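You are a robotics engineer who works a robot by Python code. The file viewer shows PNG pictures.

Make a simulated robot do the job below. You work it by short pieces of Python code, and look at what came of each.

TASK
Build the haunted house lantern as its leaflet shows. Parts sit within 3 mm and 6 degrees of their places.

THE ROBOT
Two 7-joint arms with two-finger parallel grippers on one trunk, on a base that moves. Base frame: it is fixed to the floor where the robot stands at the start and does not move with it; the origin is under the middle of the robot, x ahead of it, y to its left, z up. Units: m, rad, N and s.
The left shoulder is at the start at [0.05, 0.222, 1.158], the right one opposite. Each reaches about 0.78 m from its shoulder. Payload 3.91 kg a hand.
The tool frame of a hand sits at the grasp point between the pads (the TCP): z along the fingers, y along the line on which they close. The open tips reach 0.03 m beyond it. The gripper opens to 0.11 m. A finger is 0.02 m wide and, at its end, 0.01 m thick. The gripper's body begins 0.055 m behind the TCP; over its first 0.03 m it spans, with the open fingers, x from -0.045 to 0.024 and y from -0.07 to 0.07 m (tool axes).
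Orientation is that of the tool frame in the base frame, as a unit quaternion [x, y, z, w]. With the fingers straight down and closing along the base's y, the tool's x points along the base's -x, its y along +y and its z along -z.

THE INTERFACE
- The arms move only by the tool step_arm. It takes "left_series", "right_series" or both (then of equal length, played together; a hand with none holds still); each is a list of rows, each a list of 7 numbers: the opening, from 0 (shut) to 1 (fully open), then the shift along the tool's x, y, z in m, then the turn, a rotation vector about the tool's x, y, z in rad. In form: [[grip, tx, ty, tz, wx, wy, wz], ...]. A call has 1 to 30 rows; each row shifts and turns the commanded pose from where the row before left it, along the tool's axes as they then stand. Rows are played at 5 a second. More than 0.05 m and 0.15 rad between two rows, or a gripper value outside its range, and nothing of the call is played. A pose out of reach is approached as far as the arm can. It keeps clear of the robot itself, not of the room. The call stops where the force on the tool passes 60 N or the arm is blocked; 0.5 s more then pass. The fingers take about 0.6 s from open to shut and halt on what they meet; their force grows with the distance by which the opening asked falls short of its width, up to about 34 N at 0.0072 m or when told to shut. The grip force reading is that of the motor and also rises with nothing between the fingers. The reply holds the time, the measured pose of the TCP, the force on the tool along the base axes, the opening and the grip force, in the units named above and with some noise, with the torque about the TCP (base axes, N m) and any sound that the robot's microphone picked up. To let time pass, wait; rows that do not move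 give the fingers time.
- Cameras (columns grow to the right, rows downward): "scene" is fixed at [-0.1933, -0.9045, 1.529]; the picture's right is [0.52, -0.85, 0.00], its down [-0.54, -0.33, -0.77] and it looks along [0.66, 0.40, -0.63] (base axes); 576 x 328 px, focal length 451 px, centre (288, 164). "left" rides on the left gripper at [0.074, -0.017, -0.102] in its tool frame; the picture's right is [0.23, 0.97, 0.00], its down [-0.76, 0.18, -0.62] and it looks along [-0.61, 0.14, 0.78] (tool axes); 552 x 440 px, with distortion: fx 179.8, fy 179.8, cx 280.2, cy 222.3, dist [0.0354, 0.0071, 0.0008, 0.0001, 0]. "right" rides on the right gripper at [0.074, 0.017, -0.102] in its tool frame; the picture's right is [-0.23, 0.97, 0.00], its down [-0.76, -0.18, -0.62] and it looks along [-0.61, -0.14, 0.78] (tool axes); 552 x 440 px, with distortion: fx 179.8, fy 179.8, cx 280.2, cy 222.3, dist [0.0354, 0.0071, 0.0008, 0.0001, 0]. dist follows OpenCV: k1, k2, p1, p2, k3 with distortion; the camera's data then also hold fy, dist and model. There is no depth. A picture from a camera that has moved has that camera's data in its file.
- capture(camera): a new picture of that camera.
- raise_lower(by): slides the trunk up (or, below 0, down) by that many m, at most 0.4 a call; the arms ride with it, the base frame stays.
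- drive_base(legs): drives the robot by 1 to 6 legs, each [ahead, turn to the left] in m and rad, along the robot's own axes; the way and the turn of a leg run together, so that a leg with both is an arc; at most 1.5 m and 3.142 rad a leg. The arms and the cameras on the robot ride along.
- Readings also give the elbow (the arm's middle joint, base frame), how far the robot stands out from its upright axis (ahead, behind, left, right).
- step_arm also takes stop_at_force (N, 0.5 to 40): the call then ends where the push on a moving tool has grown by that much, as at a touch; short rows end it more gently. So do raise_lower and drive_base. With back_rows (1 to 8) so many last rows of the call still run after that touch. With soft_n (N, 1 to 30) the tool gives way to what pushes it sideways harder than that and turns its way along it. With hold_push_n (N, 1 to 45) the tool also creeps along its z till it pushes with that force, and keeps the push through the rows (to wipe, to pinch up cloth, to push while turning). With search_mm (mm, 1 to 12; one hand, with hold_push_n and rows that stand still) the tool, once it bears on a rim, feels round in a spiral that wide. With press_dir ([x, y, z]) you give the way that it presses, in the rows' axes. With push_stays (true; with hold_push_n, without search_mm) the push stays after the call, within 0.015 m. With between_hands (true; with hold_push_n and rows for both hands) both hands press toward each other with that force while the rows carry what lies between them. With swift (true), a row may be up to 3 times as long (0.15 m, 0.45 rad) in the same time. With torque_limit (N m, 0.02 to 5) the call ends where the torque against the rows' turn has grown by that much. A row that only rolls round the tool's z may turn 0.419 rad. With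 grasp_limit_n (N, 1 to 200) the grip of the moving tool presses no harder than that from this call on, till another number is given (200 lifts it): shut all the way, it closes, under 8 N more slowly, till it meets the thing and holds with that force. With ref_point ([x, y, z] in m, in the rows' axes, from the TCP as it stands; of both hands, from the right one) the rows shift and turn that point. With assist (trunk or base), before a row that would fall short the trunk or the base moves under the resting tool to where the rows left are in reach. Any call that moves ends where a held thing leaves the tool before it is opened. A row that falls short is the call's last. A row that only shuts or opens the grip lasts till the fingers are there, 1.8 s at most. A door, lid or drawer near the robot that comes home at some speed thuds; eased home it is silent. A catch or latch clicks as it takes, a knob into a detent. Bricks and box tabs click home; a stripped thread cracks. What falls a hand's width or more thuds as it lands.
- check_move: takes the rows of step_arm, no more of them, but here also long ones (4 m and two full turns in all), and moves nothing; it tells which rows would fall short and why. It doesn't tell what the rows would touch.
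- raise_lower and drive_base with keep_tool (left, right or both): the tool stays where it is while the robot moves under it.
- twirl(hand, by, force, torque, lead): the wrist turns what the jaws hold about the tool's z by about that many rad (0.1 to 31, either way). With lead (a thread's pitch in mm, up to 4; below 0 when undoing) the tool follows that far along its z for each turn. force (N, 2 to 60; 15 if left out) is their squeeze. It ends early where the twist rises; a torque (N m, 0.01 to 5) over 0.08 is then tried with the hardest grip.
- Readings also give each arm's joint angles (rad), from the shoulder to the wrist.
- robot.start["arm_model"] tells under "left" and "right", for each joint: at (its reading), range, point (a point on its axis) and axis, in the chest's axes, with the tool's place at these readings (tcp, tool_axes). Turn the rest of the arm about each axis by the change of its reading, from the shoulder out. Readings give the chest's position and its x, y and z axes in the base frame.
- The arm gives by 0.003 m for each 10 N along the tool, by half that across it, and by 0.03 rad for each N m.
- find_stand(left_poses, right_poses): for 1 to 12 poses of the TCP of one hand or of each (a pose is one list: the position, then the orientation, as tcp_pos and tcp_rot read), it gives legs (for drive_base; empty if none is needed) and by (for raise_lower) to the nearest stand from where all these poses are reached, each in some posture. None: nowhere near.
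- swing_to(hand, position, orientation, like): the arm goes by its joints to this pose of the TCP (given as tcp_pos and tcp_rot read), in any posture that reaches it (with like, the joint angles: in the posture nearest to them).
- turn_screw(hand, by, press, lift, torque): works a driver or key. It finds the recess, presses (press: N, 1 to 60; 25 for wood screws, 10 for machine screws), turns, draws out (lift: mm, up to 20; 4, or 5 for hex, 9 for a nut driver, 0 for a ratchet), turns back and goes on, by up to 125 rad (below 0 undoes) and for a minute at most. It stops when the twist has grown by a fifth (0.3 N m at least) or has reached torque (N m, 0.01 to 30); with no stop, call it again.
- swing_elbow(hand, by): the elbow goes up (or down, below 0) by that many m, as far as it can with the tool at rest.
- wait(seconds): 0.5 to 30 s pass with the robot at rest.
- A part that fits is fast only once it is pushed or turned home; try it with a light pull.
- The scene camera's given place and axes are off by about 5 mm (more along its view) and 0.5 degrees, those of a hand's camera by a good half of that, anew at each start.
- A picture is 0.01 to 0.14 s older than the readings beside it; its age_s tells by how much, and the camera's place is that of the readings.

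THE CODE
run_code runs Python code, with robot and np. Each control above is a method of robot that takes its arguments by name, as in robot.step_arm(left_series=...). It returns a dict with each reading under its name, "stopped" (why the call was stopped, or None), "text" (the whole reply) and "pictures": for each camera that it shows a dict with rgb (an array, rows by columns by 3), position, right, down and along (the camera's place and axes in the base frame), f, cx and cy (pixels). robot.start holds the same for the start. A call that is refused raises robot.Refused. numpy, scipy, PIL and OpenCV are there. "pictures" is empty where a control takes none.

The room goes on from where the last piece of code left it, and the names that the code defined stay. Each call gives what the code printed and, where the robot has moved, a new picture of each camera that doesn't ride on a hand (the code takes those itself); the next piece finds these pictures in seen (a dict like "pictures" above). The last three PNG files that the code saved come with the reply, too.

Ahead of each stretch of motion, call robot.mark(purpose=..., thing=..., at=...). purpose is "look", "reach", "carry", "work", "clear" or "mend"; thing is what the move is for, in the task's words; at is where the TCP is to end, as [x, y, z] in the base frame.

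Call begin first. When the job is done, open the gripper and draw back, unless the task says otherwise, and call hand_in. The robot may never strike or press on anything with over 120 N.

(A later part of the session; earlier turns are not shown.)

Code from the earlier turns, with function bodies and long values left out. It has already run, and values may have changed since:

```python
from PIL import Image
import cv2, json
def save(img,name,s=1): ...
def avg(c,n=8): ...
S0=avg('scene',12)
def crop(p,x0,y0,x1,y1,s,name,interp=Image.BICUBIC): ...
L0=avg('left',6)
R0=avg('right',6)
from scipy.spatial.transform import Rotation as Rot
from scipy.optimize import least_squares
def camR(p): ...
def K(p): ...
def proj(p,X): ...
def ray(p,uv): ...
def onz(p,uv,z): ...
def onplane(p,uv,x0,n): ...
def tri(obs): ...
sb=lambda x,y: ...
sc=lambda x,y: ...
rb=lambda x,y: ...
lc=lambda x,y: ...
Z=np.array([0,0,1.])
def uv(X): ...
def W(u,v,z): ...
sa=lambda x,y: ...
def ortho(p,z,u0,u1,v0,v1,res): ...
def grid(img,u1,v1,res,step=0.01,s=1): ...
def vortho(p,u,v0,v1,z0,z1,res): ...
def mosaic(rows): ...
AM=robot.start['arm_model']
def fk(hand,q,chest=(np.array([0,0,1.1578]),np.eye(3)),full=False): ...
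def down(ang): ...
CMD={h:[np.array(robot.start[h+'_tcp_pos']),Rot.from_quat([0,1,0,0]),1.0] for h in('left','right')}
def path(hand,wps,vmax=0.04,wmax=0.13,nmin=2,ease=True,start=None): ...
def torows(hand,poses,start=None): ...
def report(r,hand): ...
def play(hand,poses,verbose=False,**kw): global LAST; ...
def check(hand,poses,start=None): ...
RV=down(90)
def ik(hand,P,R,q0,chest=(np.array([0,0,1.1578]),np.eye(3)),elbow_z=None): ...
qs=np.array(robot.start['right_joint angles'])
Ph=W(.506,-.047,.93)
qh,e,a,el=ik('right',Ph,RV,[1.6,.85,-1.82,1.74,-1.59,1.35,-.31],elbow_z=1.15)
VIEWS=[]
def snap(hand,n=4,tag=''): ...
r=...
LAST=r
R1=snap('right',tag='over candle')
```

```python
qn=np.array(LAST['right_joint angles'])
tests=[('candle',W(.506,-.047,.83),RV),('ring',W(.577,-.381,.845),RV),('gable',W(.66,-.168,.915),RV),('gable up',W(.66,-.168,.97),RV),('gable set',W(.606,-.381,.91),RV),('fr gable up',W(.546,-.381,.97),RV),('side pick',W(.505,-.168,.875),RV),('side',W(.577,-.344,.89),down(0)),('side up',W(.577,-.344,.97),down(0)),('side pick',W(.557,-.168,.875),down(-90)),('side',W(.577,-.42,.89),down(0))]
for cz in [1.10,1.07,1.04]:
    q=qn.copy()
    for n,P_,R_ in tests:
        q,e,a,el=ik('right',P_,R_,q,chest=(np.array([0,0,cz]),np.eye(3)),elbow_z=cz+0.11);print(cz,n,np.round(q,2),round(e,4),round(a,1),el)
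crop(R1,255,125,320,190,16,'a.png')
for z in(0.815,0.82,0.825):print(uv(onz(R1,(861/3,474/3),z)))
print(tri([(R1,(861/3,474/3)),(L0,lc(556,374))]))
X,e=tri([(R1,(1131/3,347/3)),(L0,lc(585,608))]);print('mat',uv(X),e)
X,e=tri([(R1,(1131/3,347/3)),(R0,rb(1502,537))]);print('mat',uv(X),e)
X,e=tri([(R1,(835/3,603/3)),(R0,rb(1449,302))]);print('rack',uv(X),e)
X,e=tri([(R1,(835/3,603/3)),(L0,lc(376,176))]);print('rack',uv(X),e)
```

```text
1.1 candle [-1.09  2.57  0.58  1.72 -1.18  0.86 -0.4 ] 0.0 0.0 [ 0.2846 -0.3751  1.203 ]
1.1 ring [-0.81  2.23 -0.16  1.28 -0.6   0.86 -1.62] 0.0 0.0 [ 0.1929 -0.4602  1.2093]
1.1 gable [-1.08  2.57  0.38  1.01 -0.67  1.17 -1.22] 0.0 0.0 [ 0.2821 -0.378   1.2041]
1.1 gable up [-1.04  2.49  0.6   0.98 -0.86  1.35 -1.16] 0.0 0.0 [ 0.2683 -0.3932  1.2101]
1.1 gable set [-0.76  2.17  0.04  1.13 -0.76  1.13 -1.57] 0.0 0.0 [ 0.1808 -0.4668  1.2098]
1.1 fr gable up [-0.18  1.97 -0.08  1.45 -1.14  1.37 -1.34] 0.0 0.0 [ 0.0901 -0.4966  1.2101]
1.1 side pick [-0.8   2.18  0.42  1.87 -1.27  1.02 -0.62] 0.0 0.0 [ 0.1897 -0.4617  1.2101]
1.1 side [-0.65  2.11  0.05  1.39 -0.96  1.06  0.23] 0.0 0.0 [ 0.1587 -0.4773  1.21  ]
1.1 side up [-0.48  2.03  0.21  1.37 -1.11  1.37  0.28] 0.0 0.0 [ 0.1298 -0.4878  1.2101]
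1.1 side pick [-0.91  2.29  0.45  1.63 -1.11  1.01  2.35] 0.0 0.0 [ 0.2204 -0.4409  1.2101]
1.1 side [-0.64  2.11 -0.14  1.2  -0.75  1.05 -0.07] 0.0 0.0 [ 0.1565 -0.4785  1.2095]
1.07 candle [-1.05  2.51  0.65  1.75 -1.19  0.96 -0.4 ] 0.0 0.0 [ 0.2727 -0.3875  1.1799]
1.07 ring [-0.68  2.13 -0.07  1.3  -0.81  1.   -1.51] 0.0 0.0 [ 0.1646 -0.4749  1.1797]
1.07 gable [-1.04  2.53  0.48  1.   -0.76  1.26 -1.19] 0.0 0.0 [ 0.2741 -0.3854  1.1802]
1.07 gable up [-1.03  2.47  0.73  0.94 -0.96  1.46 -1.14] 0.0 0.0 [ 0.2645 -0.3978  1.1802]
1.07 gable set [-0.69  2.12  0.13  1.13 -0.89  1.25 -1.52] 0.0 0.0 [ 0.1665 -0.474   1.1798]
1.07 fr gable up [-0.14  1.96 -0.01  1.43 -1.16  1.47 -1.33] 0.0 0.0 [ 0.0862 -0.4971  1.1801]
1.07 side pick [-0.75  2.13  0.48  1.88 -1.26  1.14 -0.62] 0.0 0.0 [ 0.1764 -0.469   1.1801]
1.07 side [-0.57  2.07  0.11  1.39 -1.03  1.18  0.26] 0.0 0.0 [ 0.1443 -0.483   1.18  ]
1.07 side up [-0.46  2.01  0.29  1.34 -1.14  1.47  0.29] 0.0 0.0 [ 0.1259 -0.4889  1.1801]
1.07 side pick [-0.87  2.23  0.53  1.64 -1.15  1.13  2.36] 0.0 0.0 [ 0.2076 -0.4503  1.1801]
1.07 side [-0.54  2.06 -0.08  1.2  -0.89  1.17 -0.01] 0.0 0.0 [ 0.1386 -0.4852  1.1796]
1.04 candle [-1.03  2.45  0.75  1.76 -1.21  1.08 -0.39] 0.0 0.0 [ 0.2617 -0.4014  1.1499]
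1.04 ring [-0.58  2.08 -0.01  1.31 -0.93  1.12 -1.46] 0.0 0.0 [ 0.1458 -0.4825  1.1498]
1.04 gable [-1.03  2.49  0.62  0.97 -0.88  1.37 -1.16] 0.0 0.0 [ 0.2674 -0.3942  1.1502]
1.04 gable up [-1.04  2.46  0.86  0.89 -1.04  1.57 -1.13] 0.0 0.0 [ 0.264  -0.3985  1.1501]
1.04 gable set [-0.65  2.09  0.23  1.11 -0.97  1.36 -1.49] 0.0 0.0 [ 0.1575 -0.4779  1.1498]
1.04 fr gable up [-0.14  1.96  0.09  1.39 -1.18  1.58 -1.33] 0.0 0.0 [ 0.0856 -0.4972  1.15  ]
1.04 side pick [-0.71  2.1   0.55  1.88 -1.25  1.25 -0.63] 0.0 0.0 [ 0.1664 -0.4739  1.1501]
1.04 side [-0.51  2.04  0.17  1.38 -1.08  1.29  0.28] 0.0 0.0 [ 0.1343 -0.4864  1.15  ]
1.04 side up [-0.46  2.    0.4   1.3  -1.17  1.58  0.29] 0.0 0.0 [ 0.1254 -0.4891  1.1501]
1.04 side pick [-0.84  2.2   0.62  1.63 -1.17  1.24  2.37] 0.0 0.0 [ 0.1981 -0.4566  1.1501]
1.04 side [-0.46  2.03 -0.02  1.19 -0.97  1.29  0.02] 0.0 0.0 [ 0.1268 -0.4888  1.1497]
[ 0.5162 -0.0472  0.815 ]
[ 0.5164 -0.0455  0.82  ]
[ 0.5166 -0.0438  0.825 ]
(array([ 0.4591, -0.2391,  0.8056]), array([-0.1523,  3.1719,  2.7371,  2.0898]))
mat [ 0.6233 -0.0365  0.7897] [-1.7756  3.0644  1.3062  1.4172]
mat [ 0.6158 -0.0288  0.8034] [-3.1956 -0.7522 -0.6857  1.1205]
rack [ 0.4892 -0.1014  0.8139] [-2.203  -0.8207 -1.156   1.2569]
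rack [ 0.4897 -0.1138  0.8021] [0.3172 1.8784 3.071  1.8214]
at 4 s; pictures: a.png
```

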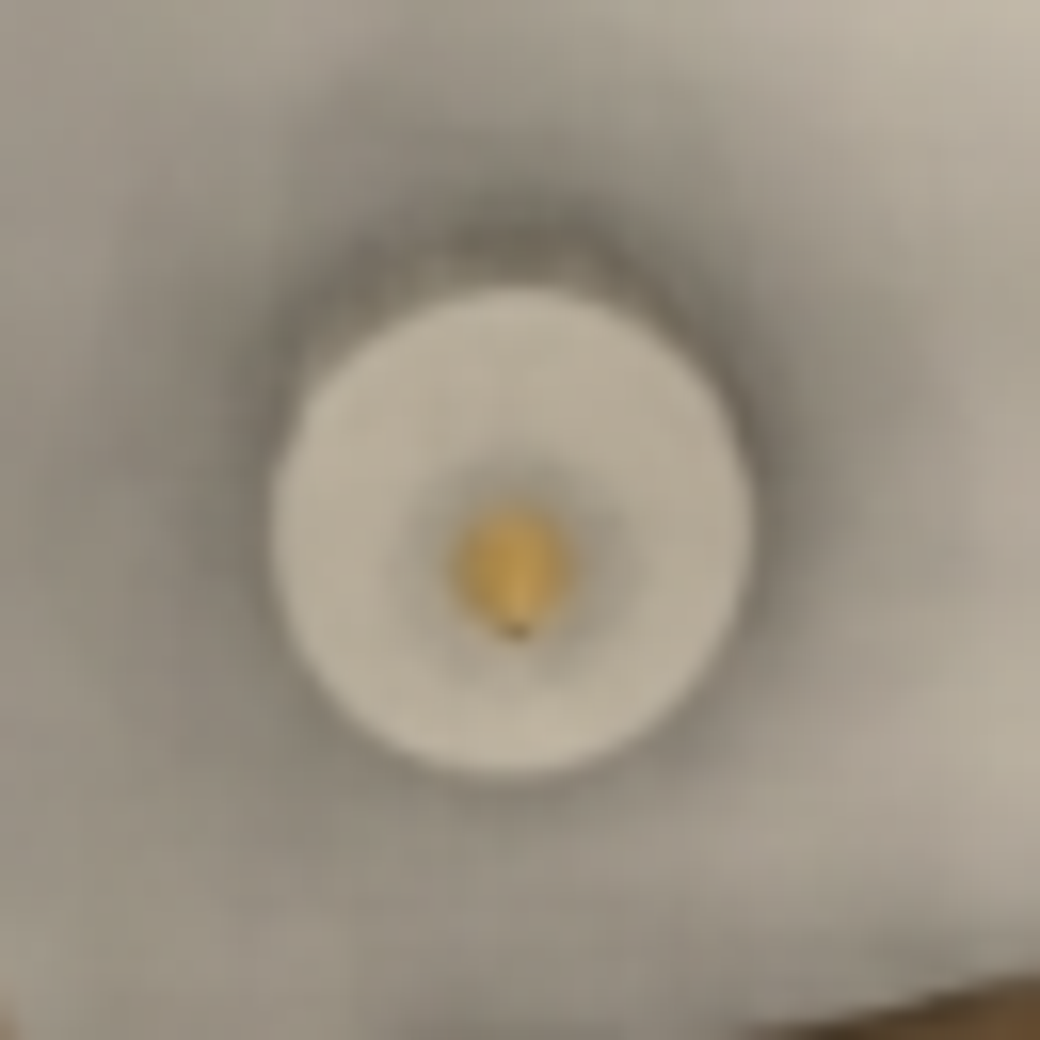

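```python
NOM={'right':dict(t=np.array([0.074,0.017,-0.102])),'left':dict(t=np.array([0.074,-0.017,-0.102]))}
for h,p in(('right',R0),('right',R1),('left',L0)):
    Rt=Rot.from_quat(p['read'][h+'_tcp_rot']).as_matrix();P_=np.array(p['read'][h+'_tcp_pos'])
    print(h,Rt.T@(p['position']-P_));print(camR(p)@Rt)
def toolcam(p):
    h=p['hand'];Rt=Rot.from_quat(p['read'][h+'_tcp_rot']).as_matrix();P_=np.array(p['read'][h+'_tcp_pos'])
    q=dict(p);q['position']=Rt.T@(p['position']-P_);M=camR(p)@Rt;q['right'],q['down'],q['along']=M;return q
def zoom(p,x0,y0,x1,y1,s,pts=(),lines=(),gain=1.0,gamma=1.0,ticks=True):
    im=Image.fromarray(p['rgb']).crop((x0,y0,x1,y1));im=np.array(im.resize((im.width*s,im.height*s),Image.BICUBIC))
    im=np.clip(255*(im/255.*gain)**gamma,0,255).astype(np.uint8)
    f=lambda q:(int(round((q[0]-x0)*s*16-8)),int(round((q[1]-y0)*s*16-8)))
    for q in pts:cv2.circle(im,f(q),3*16,(255,0,0),1,cv2.LINE_AA,4)
    for l in lines:
        for a,b in zip(l[:-1],l[1:]):cv2.line(im,f(a),f(b),(0,255,255),1,cv2.LINE_AA,4)
    if ticks:
        st=10 if s>=5 else 20
        for x in range((x0//st+1)*st,x1,st):cv2.line(im,((x-x0)*s,0),((x-x0)*s,8),(255,0,0),1);cv2.putText(im,str(x),((x-x0)*s-12,20),0,0.4,(255,0,0),1)
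        for y in range((y0//st+1)*st,y1,st):cv2.line(im,(0,(y-y0)*s),(8,(y-y0)*s),(255,0,0),1);cv2.putText(im,str(y),(10,(y-y0)*s+4),0,0.4,(255,0,0),1)
    return im
tc=toolcam(R1)
ls=[proj(tc,[[.01,s*.055,-.04],[.01,s*.055,.03],[-.01,s*.055,.03],[-.01,s*.055,-.04]]) for s in(1,-1)]+[proj(tc,[[.01,s*.055,.03],[.01,s*.065,.03]]) for s in(1,-1)]
save(mosaic([[zoom(R1,165,185,245,275,10,lines=ls,gamma=.6),zoom(R1,335,155,415,245,10,lines=ls,gamma=.6)]]),'a.png')
```

```text
right [ 0.0724  0.0165 -0.1031]
[[-0.227   0.9739  0.0012]
 [-0.7623 -0.1769 -0.6226]
 [-0.6061 -0.1422  0.7825]]
right [ 0.0735  0.0188 -0.1004]
[[-0.226   0.9741  0.0015]
 [-0.762  -0.1758 -0.6233]
 [-0.6069 -0.1421  0.782 ]]
left [ 0.0745 -0.0185 -0.1026]
[[ 0.2269  0.9739 -0.0012]
 [-0.7627  0.1769 -0.6222]
 [-0.6057  0.1421  0.7829]]
at 4 s; pictures: a.png
```

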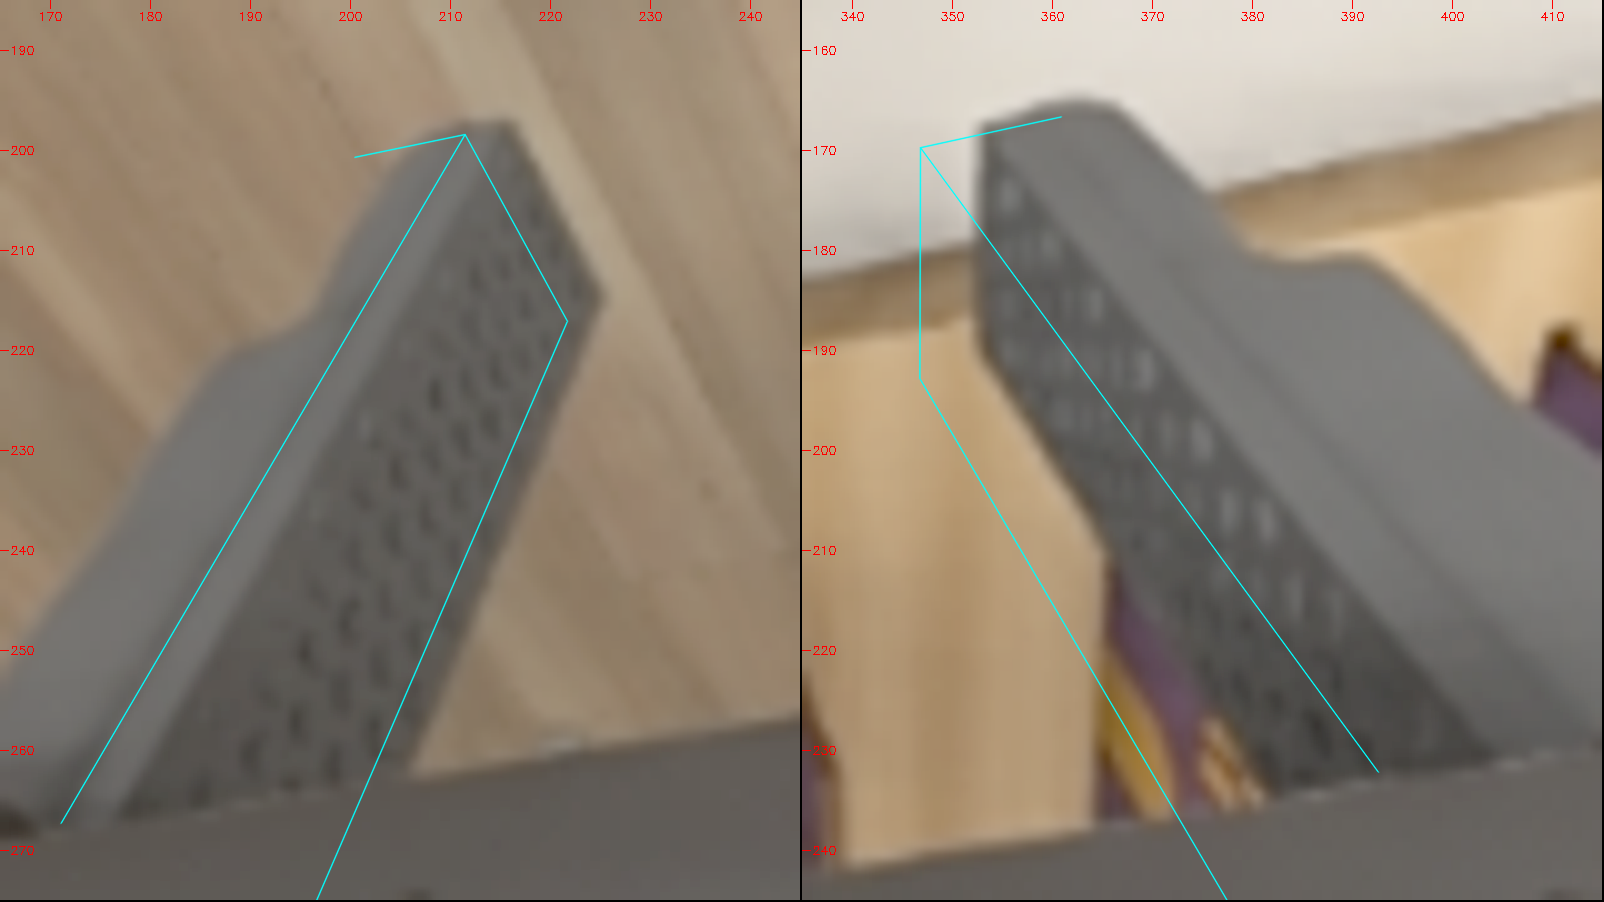

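```python
S1=avg('scene',6);S1['hand']='scene';S0['hand']='scene'
save(zoom(R1,255,60,445,250,8),'a.png')
save(zoom(L0,60,30,240,220,8,gamma=.8),'b.png')
save(zoom(S1,160,95,300,210,11),'c.png')
```

```text
at 4 s; pictures: a.png, b.png, c.png
```

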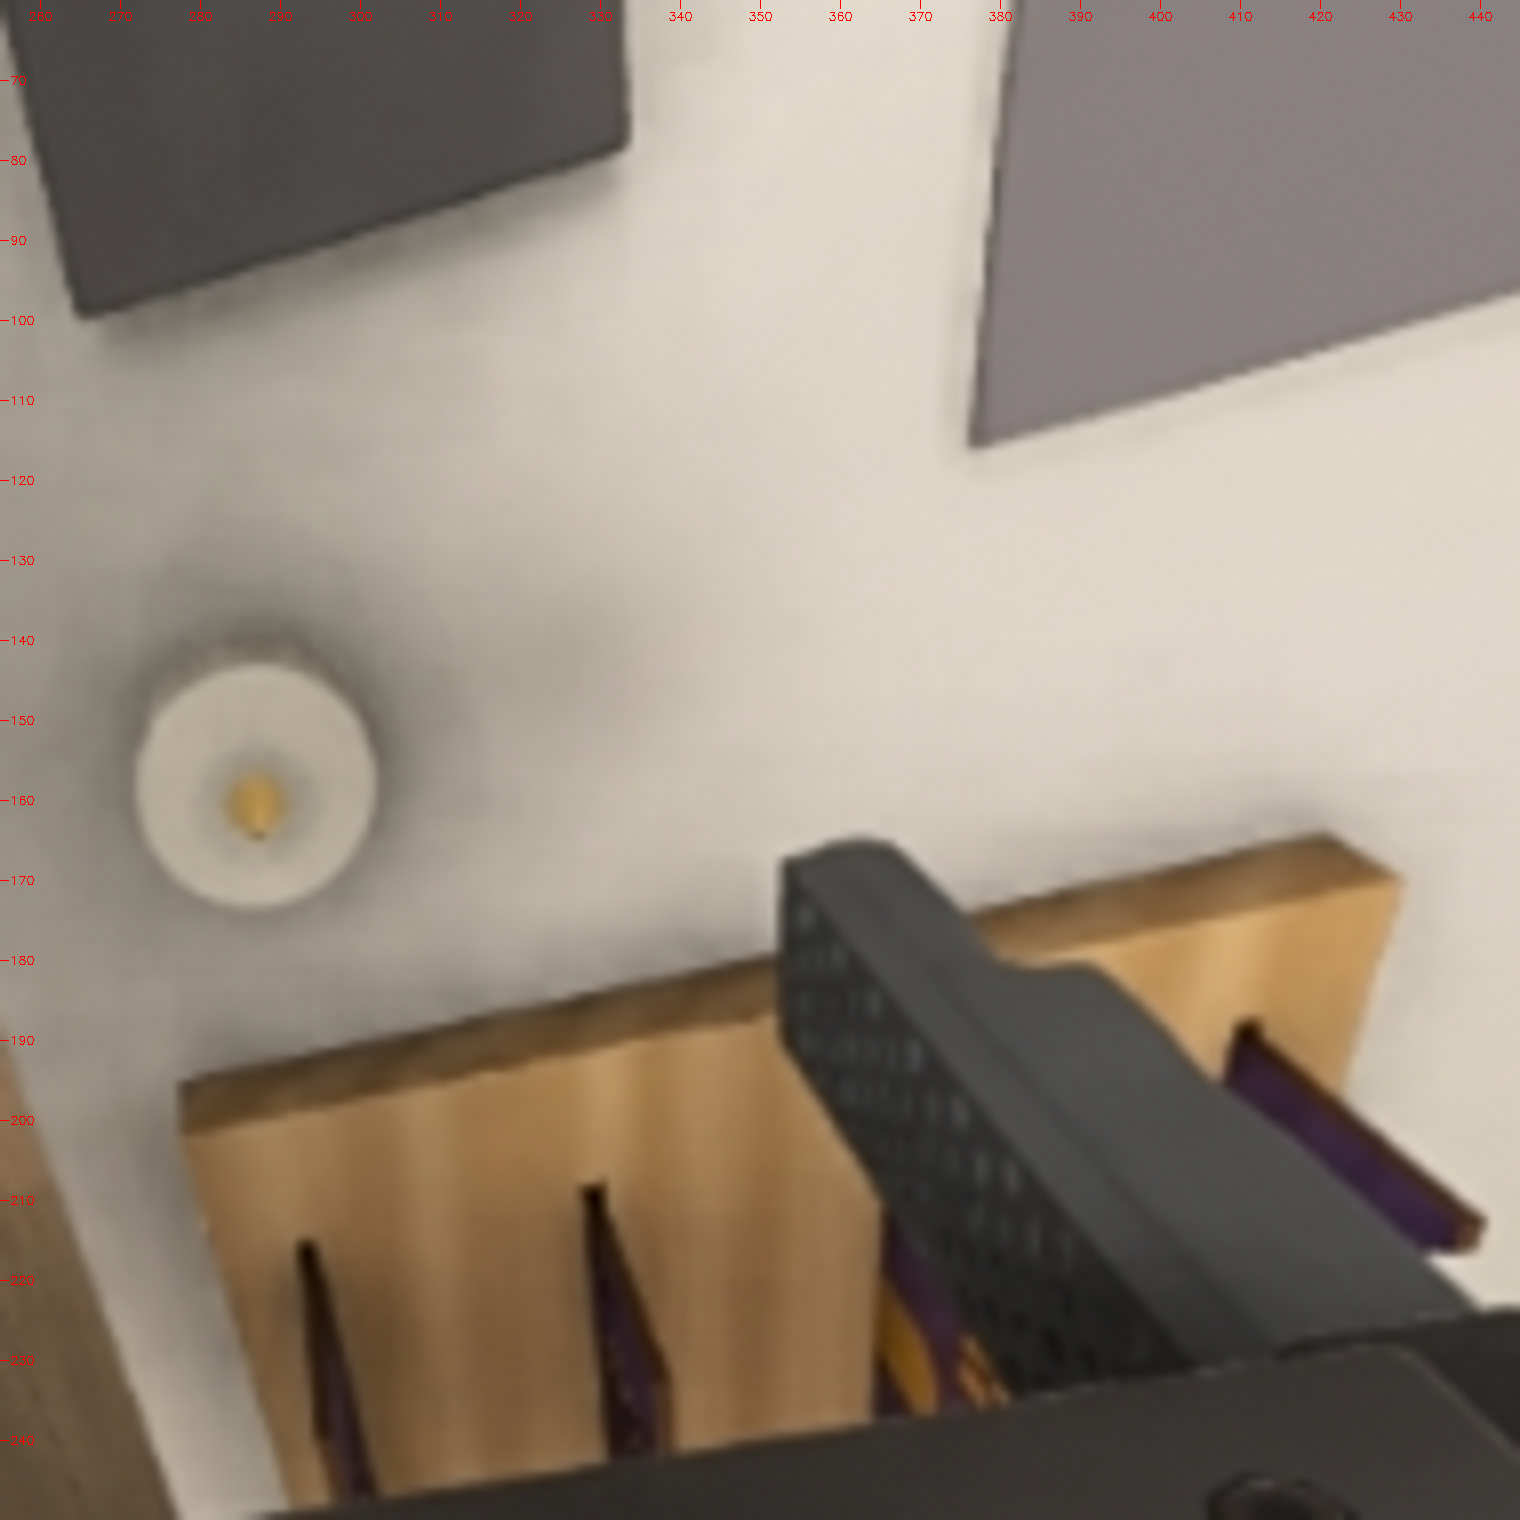

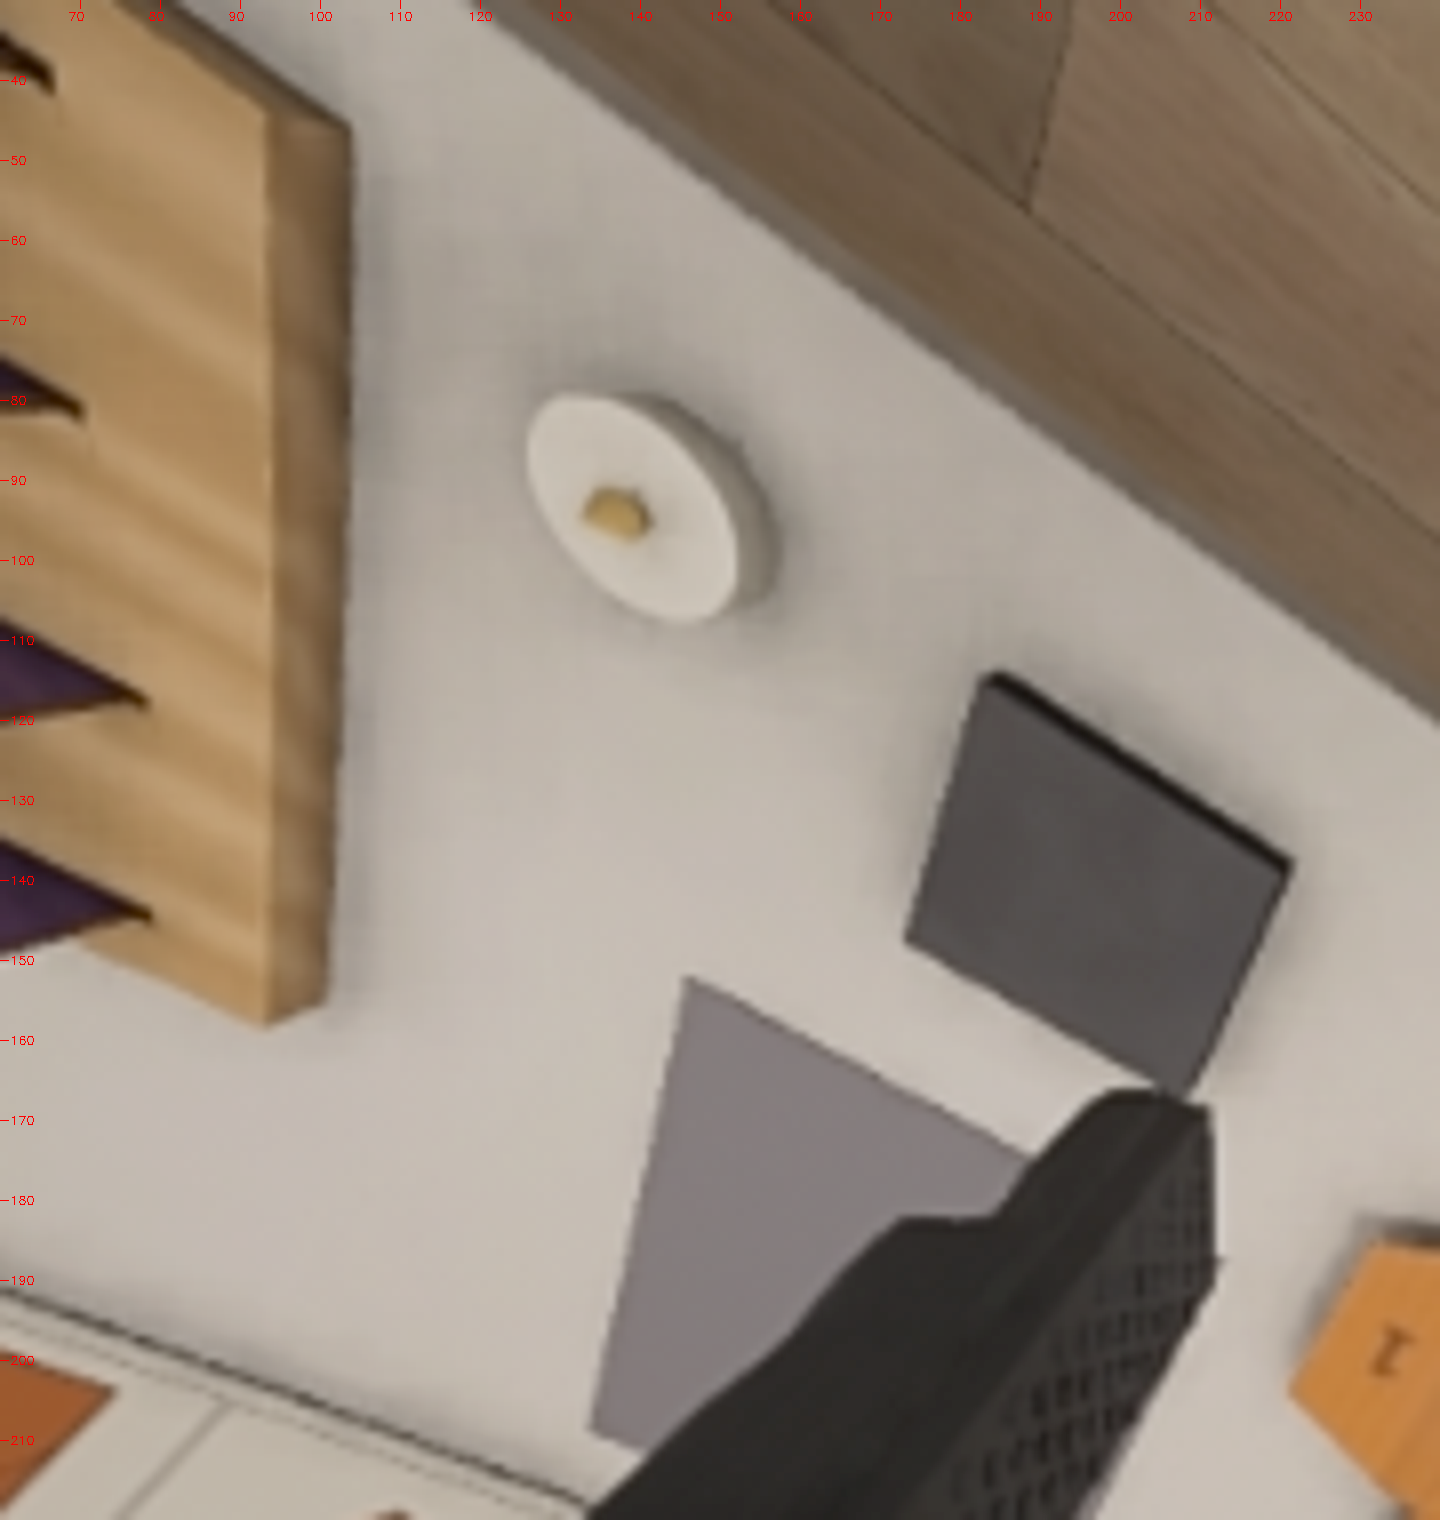

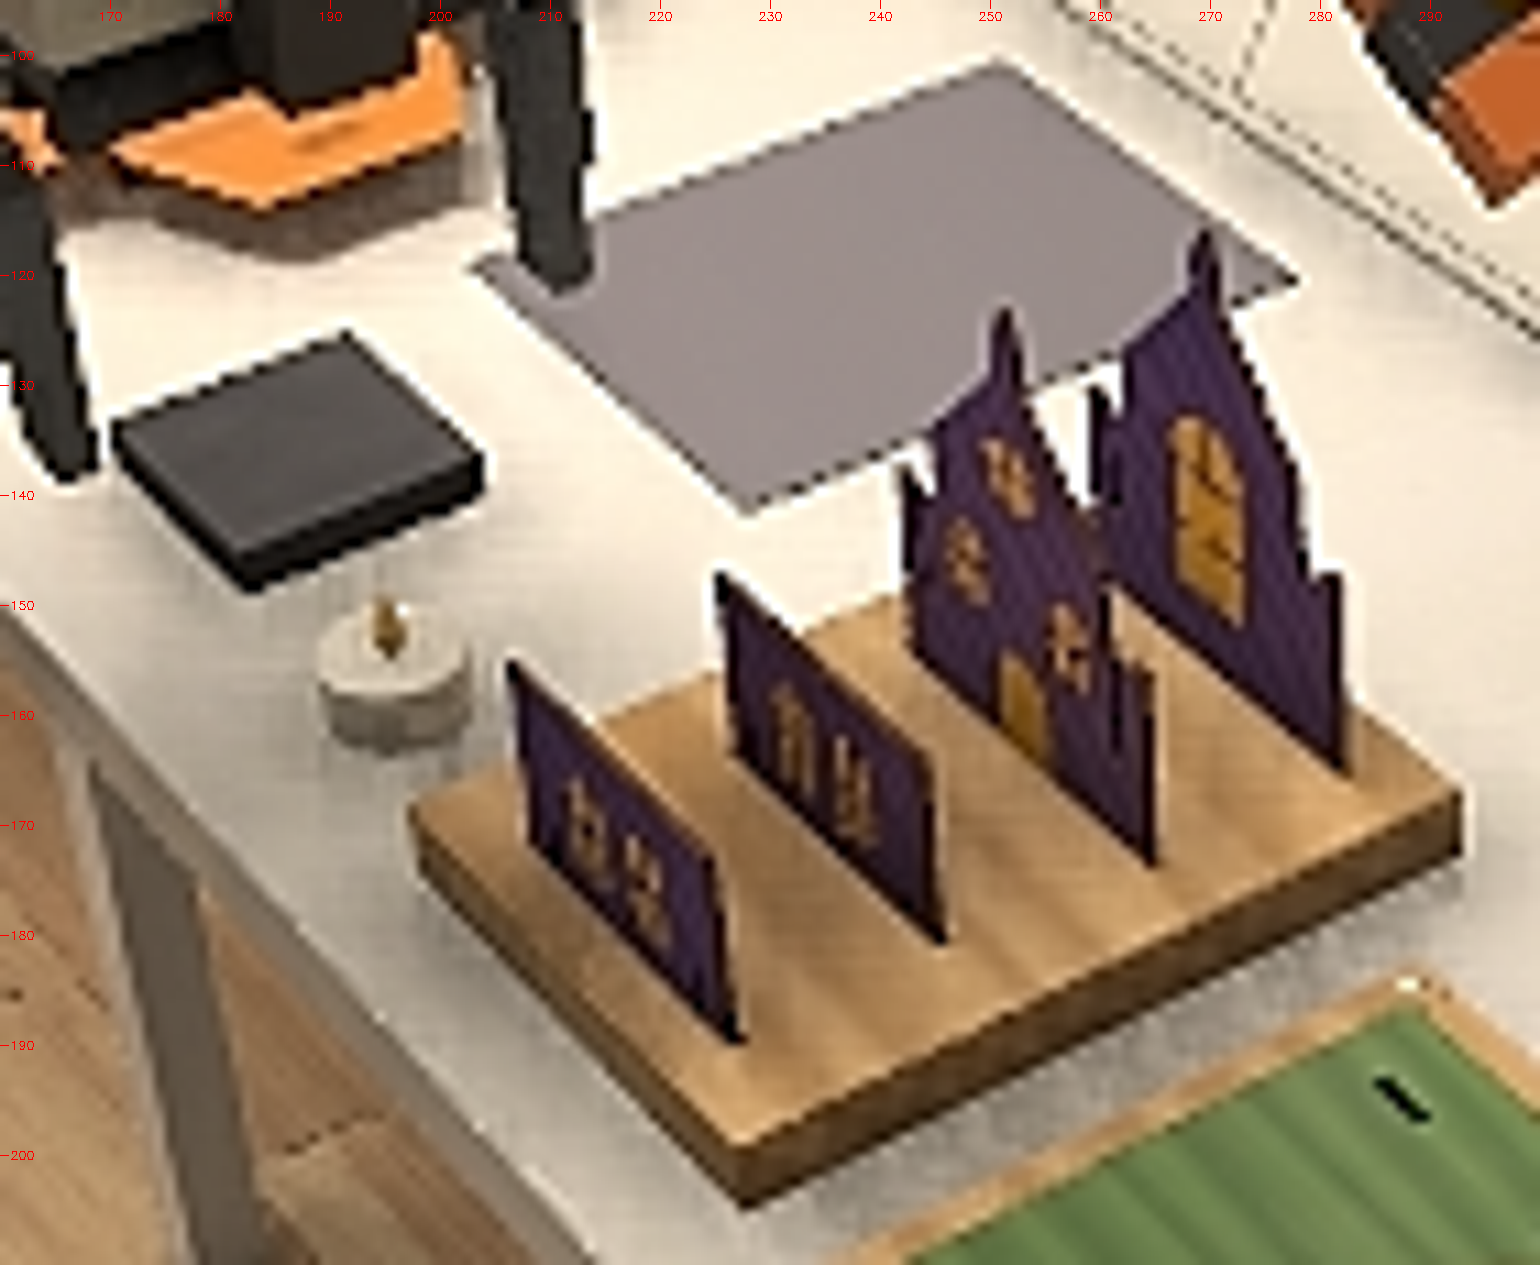

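```python
def ortho3(M):
    u,s,vt=np.linalg.svd(np.array(M,float));return u@vt
MOUNT={'right':(np.array([0.074,0.017,-0.102]),ortho3([[-0.2268,0.9739,0.001],[-0.7623,-0.1767,-0.6226],[-0.6062,-0.1421,0.7825]])),
       'left':(np.array([0.074,-0.017,-0.102]),ortho3([[0.2268,0.9739,-0.001],[-0.7623,0.1767,-0.6226],[-0.6062,0.1421,0.7825]]))}
PAR={};PRI={}
def par(n,v,s=None):
    if n not in PAR:PAR[n]=float(v)
    PRI[n]=(float(v),s)
for h,st,sr in(('right',.003,.006),('left',.003,.006),('scene',.007,.009)):
    for a in'xyz':par(h+'_t'+a,0,st);par(h+'_r'+a,0,sr)
g3=lambda Q,n:np.array([Q[n+'x'],Q[n+'y'],Q[n+'z']])
VW={}
def addview(name,p,sp=0.0004,sr=0.0015):
    VW[name]=p;p['name']=name
    if p['hand']!='scene':
        h=p['hand'];p['P0']=np.array(p['read'][h+'_tcp_pos']);p['R0']=Rot.from_quat(p['read'][h+'_tcp_rot']).as_matrix()
        for a in'xyz':par(name+'.t'+a,0,sp);par(name+'.r'+a,0,sr)
def rv(w): return cv2.Rodrigues(np.array(w,float))[0]
def toolpose(p,Q=None):
    Q=Q or PAR;n=p['name'];return p['P0']+g3(Q,n+'.t'),rv(g3(Q,n+'.r'))@p['R0']
def mountcam(h,Q=None):
    Q=Q or PAR;t,M=MOUNT[h];return t+g3(Q,h+'_t'),M@rv(g3(Q,h+'_r'))
def cam(p,Q=None,tool=False):
    Q=Q or PAR;h=p['hand'];q={k:p[k] for k in('rgb','f','cx','cy','fy','dist') if k in p}
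    if h=='scene':
        q['position']=S0['position']+g3(Q,'scene_t');M=camR(S0)@rv(g3(Q,'scene_r'))
    else:
        t,M=mountcam(h,Q)
        if tool:q['position']=t
        else:
            P_,R_=toolpose(p,Q);q['position']=P_+R_@t;M=M@R_.T
    q['right'],q['down'],q['along']=M;q['M']=M;return q
_camR=camR
def camR(p): return p['M'] if 'M' in p else _camR(p)
PT={};OBS=[]
def point(n,u,v,z,z_par=None):
    par(n+'.u',u);par(n+'.v',v)
    if z_par is None:par(n+'.z',z);z_par=n+'.z'
    PT[n]=lambda Q,n=n,zp=z_par:W(Q[n+'.u'],Q[n+'.v'],Q[zp])
def ob(view,n,px,s=0.5):
    global OBS
    OBS=[o for o in OBS if not(o[0]==view and o[1]==n)]+[(view,n,np.array(px,float),s)]
EXTRA={}
def resid(Q,detail=False):
    out=[];byv={}
    for o in OBS:byv.setdefault((o[0],o[1].startswith('T:')),[]).append(o)
    X={n:PT[n](Q) for n in set(o[1] for o in OBS)};det=[]
    for (v,t),os_ in byv.items():
        e=proj(cam(VW[v],Q,t),[X[o[1]] for o in os_])-np.array([o[2] for o in os_])
        out.append((e/np.array([o[3] for o in os_])[:,None]).ravel());det+=[(o[0],o[1],x) for o,x in zip(os_,e)]
    for f in EXTRA.values():out.append(np.atleast_1d(f(Q)))
    if detail:return det
    return np.concatenate(out)
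def solve(show=1.0,it=6):
    names=list(PAR);x=np.array([PAR[n] for n in names])
    mu=np.array([PRI[n][0] for n in names]);w=np.array([1/(PRI[n][1] or 0.05) for n in names])
    F=lambda x:resid(dict(zip(names,x)))
    for k in range(it):
        r=F(x);J=np.empty((len(r),len(x)))
        for i in range(len(x)):
            y=x.copy();y[i]+=1e-6;J[:,i]=(F(y)-r)/1e-6
        rw=1/np.sqrt(np.maximum(1,np.abs(r)/2))
        A=np.vstack([J*rw[:,None],np.diag(w)]);b=np.r_[r*rw,(x-mu)*w]
        dx=-np.linalg.lstsq(A,b,rcond=None)[0];x=x+dx
        if np.abs(dx).max()<2e-5:break
    global SD,COV,NAMES
    COV=np.linalg.inv(A.T@A);NAMES=names;SD=dict(zip(names,np.sqrt(np.diag(COV))));PAR.update(zip(names,x))
    d=resid(PAR,True);print('rms px',np.sqrt(np.mean([e@e/2 for _,_,e in d])).round(3),'n',len(d))
    for v,n,e in d:
        if np.abs(e).max()>show:print('  ',v,n,e.round(2))
def showp(*pre):
    print('; '.join('%s %.2f±%.2f'%(n,PAR[n]*1e3,SD[n]*1e3) for n in PAR if any(n.startswith(p) for p in pre)))
addview('S',S1);addview('R0',R0);addview('L0',L0);addview('R1',R1)
par('z_table',.80);par('z_rack',.818);par('z_base',.814);par('z_box',.812)
point('mat_nr',.612,-.035,0,'z_table');point('mat_fr',.78,-.035,0,'z_table');point('mat_nl',.612,.11,0,'z_table')
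for n,u,v in(('nl',.485,-.10),('fl',.68,-.10),('nr',.485,-.24),('fr',.68,-.24)):
    point('rk_'+n,u,v,0,'z_rack');PT['rkb_'+n]=lambda Q,n=n:W(Q['rk_'+n+'.u'],Q['rk_'+n+'.v'],Q['z_table'])
for n,u,v in(('nr',.49,.03),('fr',.56,.03),('nl',.49,.1)):point('box_'+n,u,v,0,'z_box')
point('candle',.51,-.045,.82)
for n,u,v in(('s_tomb',.514,-.42),('s_fence',.513,-.324),('s_fr',.546,-.401),('s_fl',.546,-.361),('s_br',.606,-.401),('s_bl',.606,-.361),('s_tree',.606,-.306)):point(n,u,v,0,'z_base')
a1=lambda x,y:(255+x/8,60+y/8);l1=lambda x,y:(60+x/8,30+y/8);s1=lambda x,y:(160+x/11,95+y/11)
for n,px in dict(mat_nr=(970,449),rk_nl=(184,1137),rkb_nl=(178,1082),rk_fl=(1404,880),rkb_fl=(1328,831),box_nr=(77,322),box_fr=(630,149),candle=(256,786)).items():ob('R1',n,a1(*px))
for n,px in dict(mat_nr=(686,974),mat_fr=(589,1430),rk_nl=(265,112),rkb_nl=(351,128),rk_fl=(265,1029),rkb_fl=(328,1001),box_nr=(981,680),box_fr=(904,941),box_nl=(1287,873),candle=(633,508)).items():ob('L0',n,l1(*px))
for n,px in dict(mat_nr=(748,518),mat_fr=(1302,281),mat_nl=(468,266),rk_nl=(407,808),rk_nr=(743,1148),rkb_nr=(748,1211),rk_fr=(1464,790),rkb_fr=(1464,853),box_nr=(243,558),box_fr=(486,455),box_nl=(109,424),candle=(393,655)).items():ob('S',n,s1(*px),.6)
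for n,px in dict(s_tomb=(520,590),s_fence=(306,378),s_fr=(579,491),s_fl=(489,403),s_br=(752,389),s_bl=(660,305),s_tree=(539,200)).items():ob('S',n,sc(*px),.4)
for n,px in dict(s_tomb=(643,253),s_fence=(895,289),s_fr=(710,334),s_fl=(810,347),s_br=(736,452),s_tree=(945,474),rk_nl=(1449,302),rk_nr=(1113,258),mat_nr=(1502,537)).items():ob('R0',n,rb(*px))
par('fw',.01,.001);par('fz',.03,.001)
for n,sx,sy in(('T:pp',1,1),('T:mp',-1,1),('T:pm',1,-1),('T:mm',-1,-1)):PT[n]=lambda Q,sx=sx,sy=sy:np.array([sx*Q['fw'],sy*.055,Q['fz']])
ob('R1','T:pm',(216.4,197.0));ob('R1','T:mm',(225.6,214.7));ob('R1','T:pp',(352.8,167.3));ob('R1','T:mp',(352.2,189.8))
ob('L0','T:pm',l1(1210,1104));ob('L0','T:mm',l1(1216,1288))
solve();showp('right','left','scene','z_','candle','f','rk_','s_')
```

```text
rms px 0.218 n 52
right_tx -1.59±0.62; right_rx -6.96±3.11; right_ty -1.25±0.61; right_ry 0.52±3.69; right_tz 0.88±1.01; right_rz -3.85±2.74; left_tx -2.03±1.06; left_rx 1.95±3.35; left_ty -0.42±0.53; left_ry 0.81±3.24; left_tz 1.61±1.72; left_rz -3.40±3.28; scene_tx -2.34±4.53; scene_rx -0.03±4.65; scene_ty 0.31±5.17; scene_ry -2.08±4.61; scene_tz -1.85±5.45; scene_rz 1.98±3.50; z_table 798.62±1.94; z_rack 817.32±1.80; z_base 814.01±2.13; z_box 810.83±2.17; rk_nl.u 485.69±0.59; rk_nl.v -104.41±0.77; rk_fl.u 675.12±1.04; rk_fl.v -103.21±0.94; rk_nr.u 487.11±1.01; rk_nr.v -241.65±1.13; rk_fr.u 676.48±1.86; rk_fr.v -241.43±2.11; candle.u 510.89±0.65; candle.v -49.48±0.82; candle.z 814.82±2.20; s_tomb.u 514.09±1.37; s_tomb.v -423.45±1.69; s_fence.u 513.58±1.24; s_fence.v -327.74±1.35; s_fr.u 546.88±1.45; s_fr.v -405.46±1.63; s_fl.u 546.93±1.40; s_fl.v -365.49±1.48; s_br.u 606.95±1.70; s_br.v -405.12±1.67; s_bl.u 607.19±1.84; s_bl.v -364.75±1.80; s_tree.u 605.91±1.60; s_tree.v -310.87±1.41; fw 9.59±0.18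; fz 29.68±0.92
at 4 s; pictures: none, as the robot has not moved
```

```python
Pc=W(.5109,-.0495,.8365)
robot.mark(purpose='reach',thing='tea light',at=list(map(float,Pc)))
r=robot.raise_lower(by=-0.08);LAST=r
for h in CMD:CMD[h][0]=CMD[h][0]-0.08*Z
report(r,'right');print(r['right_joint angles'],r['chest position'],r['left_tcp_pos'])
r=play('right',path('right',[(Pc,RV,0.45)],nmin=3),verbose=True)
R2=snap('right',tag='at candle');save(zoom(R2,150,100,430,280,5),'a.png')
```

```text
right t 5.4 uvz [ 0.5062 -0.0472  0.8516] err mm [ 0.2 -0.2  1.6] rot err deg [-0.06 -0.09 -0.1 ] F [-0.1 -0.5  0.2] T [-0.01 -0.02 -0.02] w 0.11 gf 0.1 stopped None
[-1.141, 2.395, 0.874, 1.756, -1.312, 1.143, -0.351] [-0.0002, -0.0003, 1.0725] [0.4509, 0.0008, 1.0042]
right t 6.3 uvz [ 0.5103 -0.0494  0.836 ] err mm [-0.6  0.1 -0.5] rot err deg [ 0.    0.   -0.26] F [-0.2  0.1 -0.1] T [ 0.01  0.02 -0.01] w 0.05 gf 0.0 stopped None
t: 6.3
left_tcp_pos: [0.4508, -0.0001, 1.0029]
left_tcp_rot: [-0.001, 1.0, -0.001, 0.001]
left_ft_force: [0.0, 0.5, 0.4]
left_ft_torque: [0.03, 0.02, -0.02]
left_gripper_width: 0.11
left_grip_force: 0.0
left_joint angles: [1.806, 0.194, -1.489, 1.395, -1.361, 1.735, -1.913]
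left_elbow: [0.3381, 0.2601, 1.143]
right_tcp_pos: [0.4567, -0.233, 0.836]
right_tcp_rot: [0.828, 0.561, 0.0, 0.0]
right_ft_force: [-0.1, 0.2, -0.1]
right_ft_torque: [0.02, 0.01, -0.01]
right_gripper_width: 0.05
right_grip_force: 0.0
right_joint angles: [-1.15, 2.414, 0.833, 1.731, -1.304, 1.098, -0.37]
right_elbow: [0.2681, -0.408, 1.1518]
right joints allow a turn about the tool's z of: [3.316, -2.618]
trunk travel left (down, up): [-0.314, 0.169]
robot x, y, heading: [0.0034, -0.0004, -0.001]
stands out: [0.524, 0.293, 0.321, 0.484]
chest position: [0.0001, -0.0006, 1.0705]
chest axes: [[1.0, 0.0, 0.0], [0.0, 1.0, -0.0001], [0.0, 0.0001, 1.0]]
at 6 s; pictures: scene, a.png
```

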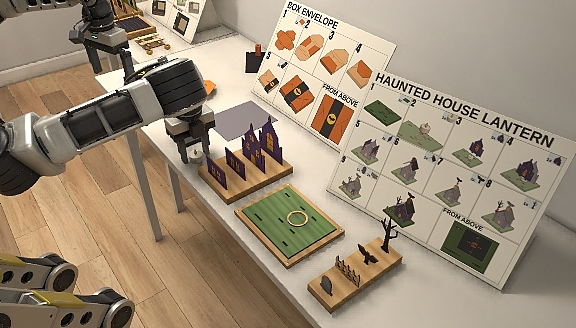

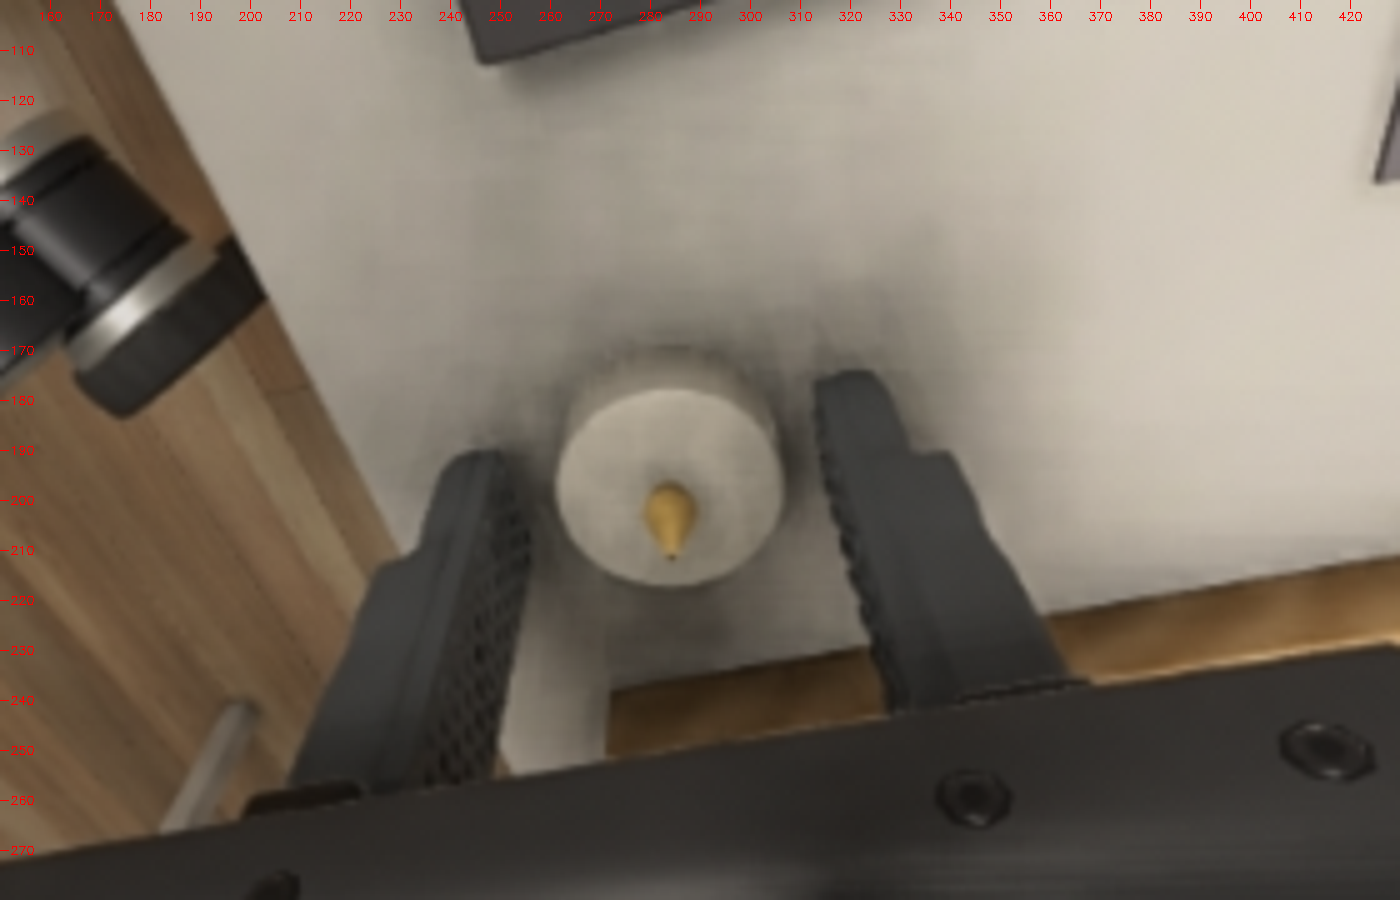

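```python
addview('R2',R2)
z2=lambda x,y:(150+x/5,100+y/5)
for n,px in dict(box_nr=(481,66),mat_nr=(1375,184),rkb_nl=(608,691)).items():ob('R2',n,z2(*px))
from scipy.ndimage import map_coordinates
def gray(p,w=(.3,.59,.11)):return p['rgb'].astype(float)@np.array(w)
def samp(G,px):px=np.atleast_2d(px);return map_coordinates(G,[px[:,1]-.5,px[:,0]-.5],order=3,mode='nearest')
def edge_at(G,px,n,half=2.5,sign=0):
    t=np.linspace(-half,half,41);pr=samp(G,px+t[:,None]*n);g=np.gradient(pr,t)
    g=np.abs(g) if sign==0 else g*sign
    i=np.argmax(g);m=np.clip(g-0.5*g[i],0,None)
    j0=i
    while j0>0 and m[j0-1]>0:j0-=1
    j1=i
    while j1<40 and m[j1+1]>0:j1+=1
    if g[i]<=0:return px,0
    return px+n*(m[j0:j1+1]@t[j0:j1+1])/m[j0:j1+1].sum(),g[i]
def rim(p,c,rx,ry,sign=-1,n=24):
    G=gray(p);o=[]
    for a in np.linspace(0,2*np.pi,n,endpoint=False):
        d=np.array([np.cos(a),np.sin(a)]);e,s=edge_at(G,np.array(c)+d*[rx,ry],d,2,sign)
        if s>4:o.append(e)
    return np.array(o)
par('candle.r',.0185)
def circ_res(view,pts,cen,r,sig=0.0003):
    def f(Q):
        c=cam(VW[view],Q);C=PT[cen](Q);return np.array([np.linalg.norm(onz(c,q,C[2])-C)-Q[r] for q in pts])/sig
    return f
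EXTRA['c1']=circ_res('R1',rim(R1,(287,158.2),15,15.3,n=12),'candle','candle.r',.0004)
EXTRA['c2']=circ_res('R2',rim(R2,z2(670,487),22.7,20,n=12),'candle','candle.r')
par('w50',.025,.0003)
PT['T:pm50']=lambda Q:np.array([Q['fw'],-Q['w50'],Q['fz']]);PT['T:mm50']=lambda Q:np.array([-Q['fw'],-Q['w50'],Q['fz']]);PT['T:pp50']=lambda Q:np.array([Q['fw'],Q['w50'],Q['fz']])
ob('R2','T:pm50',z2(499,450));ob('R2','T:mm50',z2(533,545));ob('R2','T:pp50',z2(815,381))
solve();showp('right','z_','candle','f','w50')
P_,R_=toolpose(R2);print('candle in tool',R_.T@(PT['candle'](PAR)-P_))
```

```text
rms px 0.23 n 58
right_tx -1.62±0.52; right_rx -6.80±2.73; right_ty -1.24±0.50; right_ry 0.44±2.96; right_tz 1.05±1.00; right_rz -3.83±2.56; z_table 798.04±1.47; z_rack 816.95±1.44; z_base 813.54±1.95; z_box 810.45±1.76; candle.u 510.99±0.34; candle.v -49.59±0.60; candle.z 814.69±1.50; fw 9.56±0.16; fz 29.64±0.91; candle.r 17.91±0.14; w50 25.47±0.20
candle in tool [-0.0003  0.0006  0.0214]
at 6 s; pictures: none, as the robot has not moved
```

```python
r=play('right',[(Pc,RV,0.0)],grasp_limit_n=15)
robot.mark(purpose='carry',thing='tea light',at=list(map(float,W(.577,-.385,.852))))
if r['right_gripper_width']>0.03:
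    r=play('right',path('right',[(W(.511,-.052,.90),),(W(.512,-.12,.935),),(W(.525,-.24,.935),),(W(.577,-.385,.90),)]))
    print(r['right_joint angles'])
R3=snap('right',tag='over ring');save(zoom(R3,120,20,440,280,5),'a.png')
```

```text
right t 7.6 uvz [ 0.5103 -0.0494  0.8361] err mm [-0.6  0.1 -0.4] rot err deg [ 0.    0.   -0.26] F [ 0.2 -0.6  0.6] T [ 0.01  0.01 -0.02] w 0.0344 gf 13.1 stopped None
["right joints allow a turn about the tool's z of: [3.316, -2.618]"]
right t 9.0 uvz [ 0.5107 -0.0735  0.918 ] err mm [-66.3 311.5  18. ] rot err deg [ 0.28 -0.19 -0.1 ] F [-0.  -0.5  0.4] T [ 0.04 -0.    0.01] w 0.0189 gf 0.0 stopped stopped in row 5 (right hand): the held thing left the tool; the commanded pose is now the measured one
["right joints allow a turn about the tool's z of: [3.491, -2.618]", 'heard: thud', 'stopped in row 5 (right hand): the held thing left the tool; the commanded pose is now the measured one']
[-0.955, 2.314, 0.859, 1.772, -1.21, 1.278, -0.449]
at 10 s; pictures: scene, a.png
```

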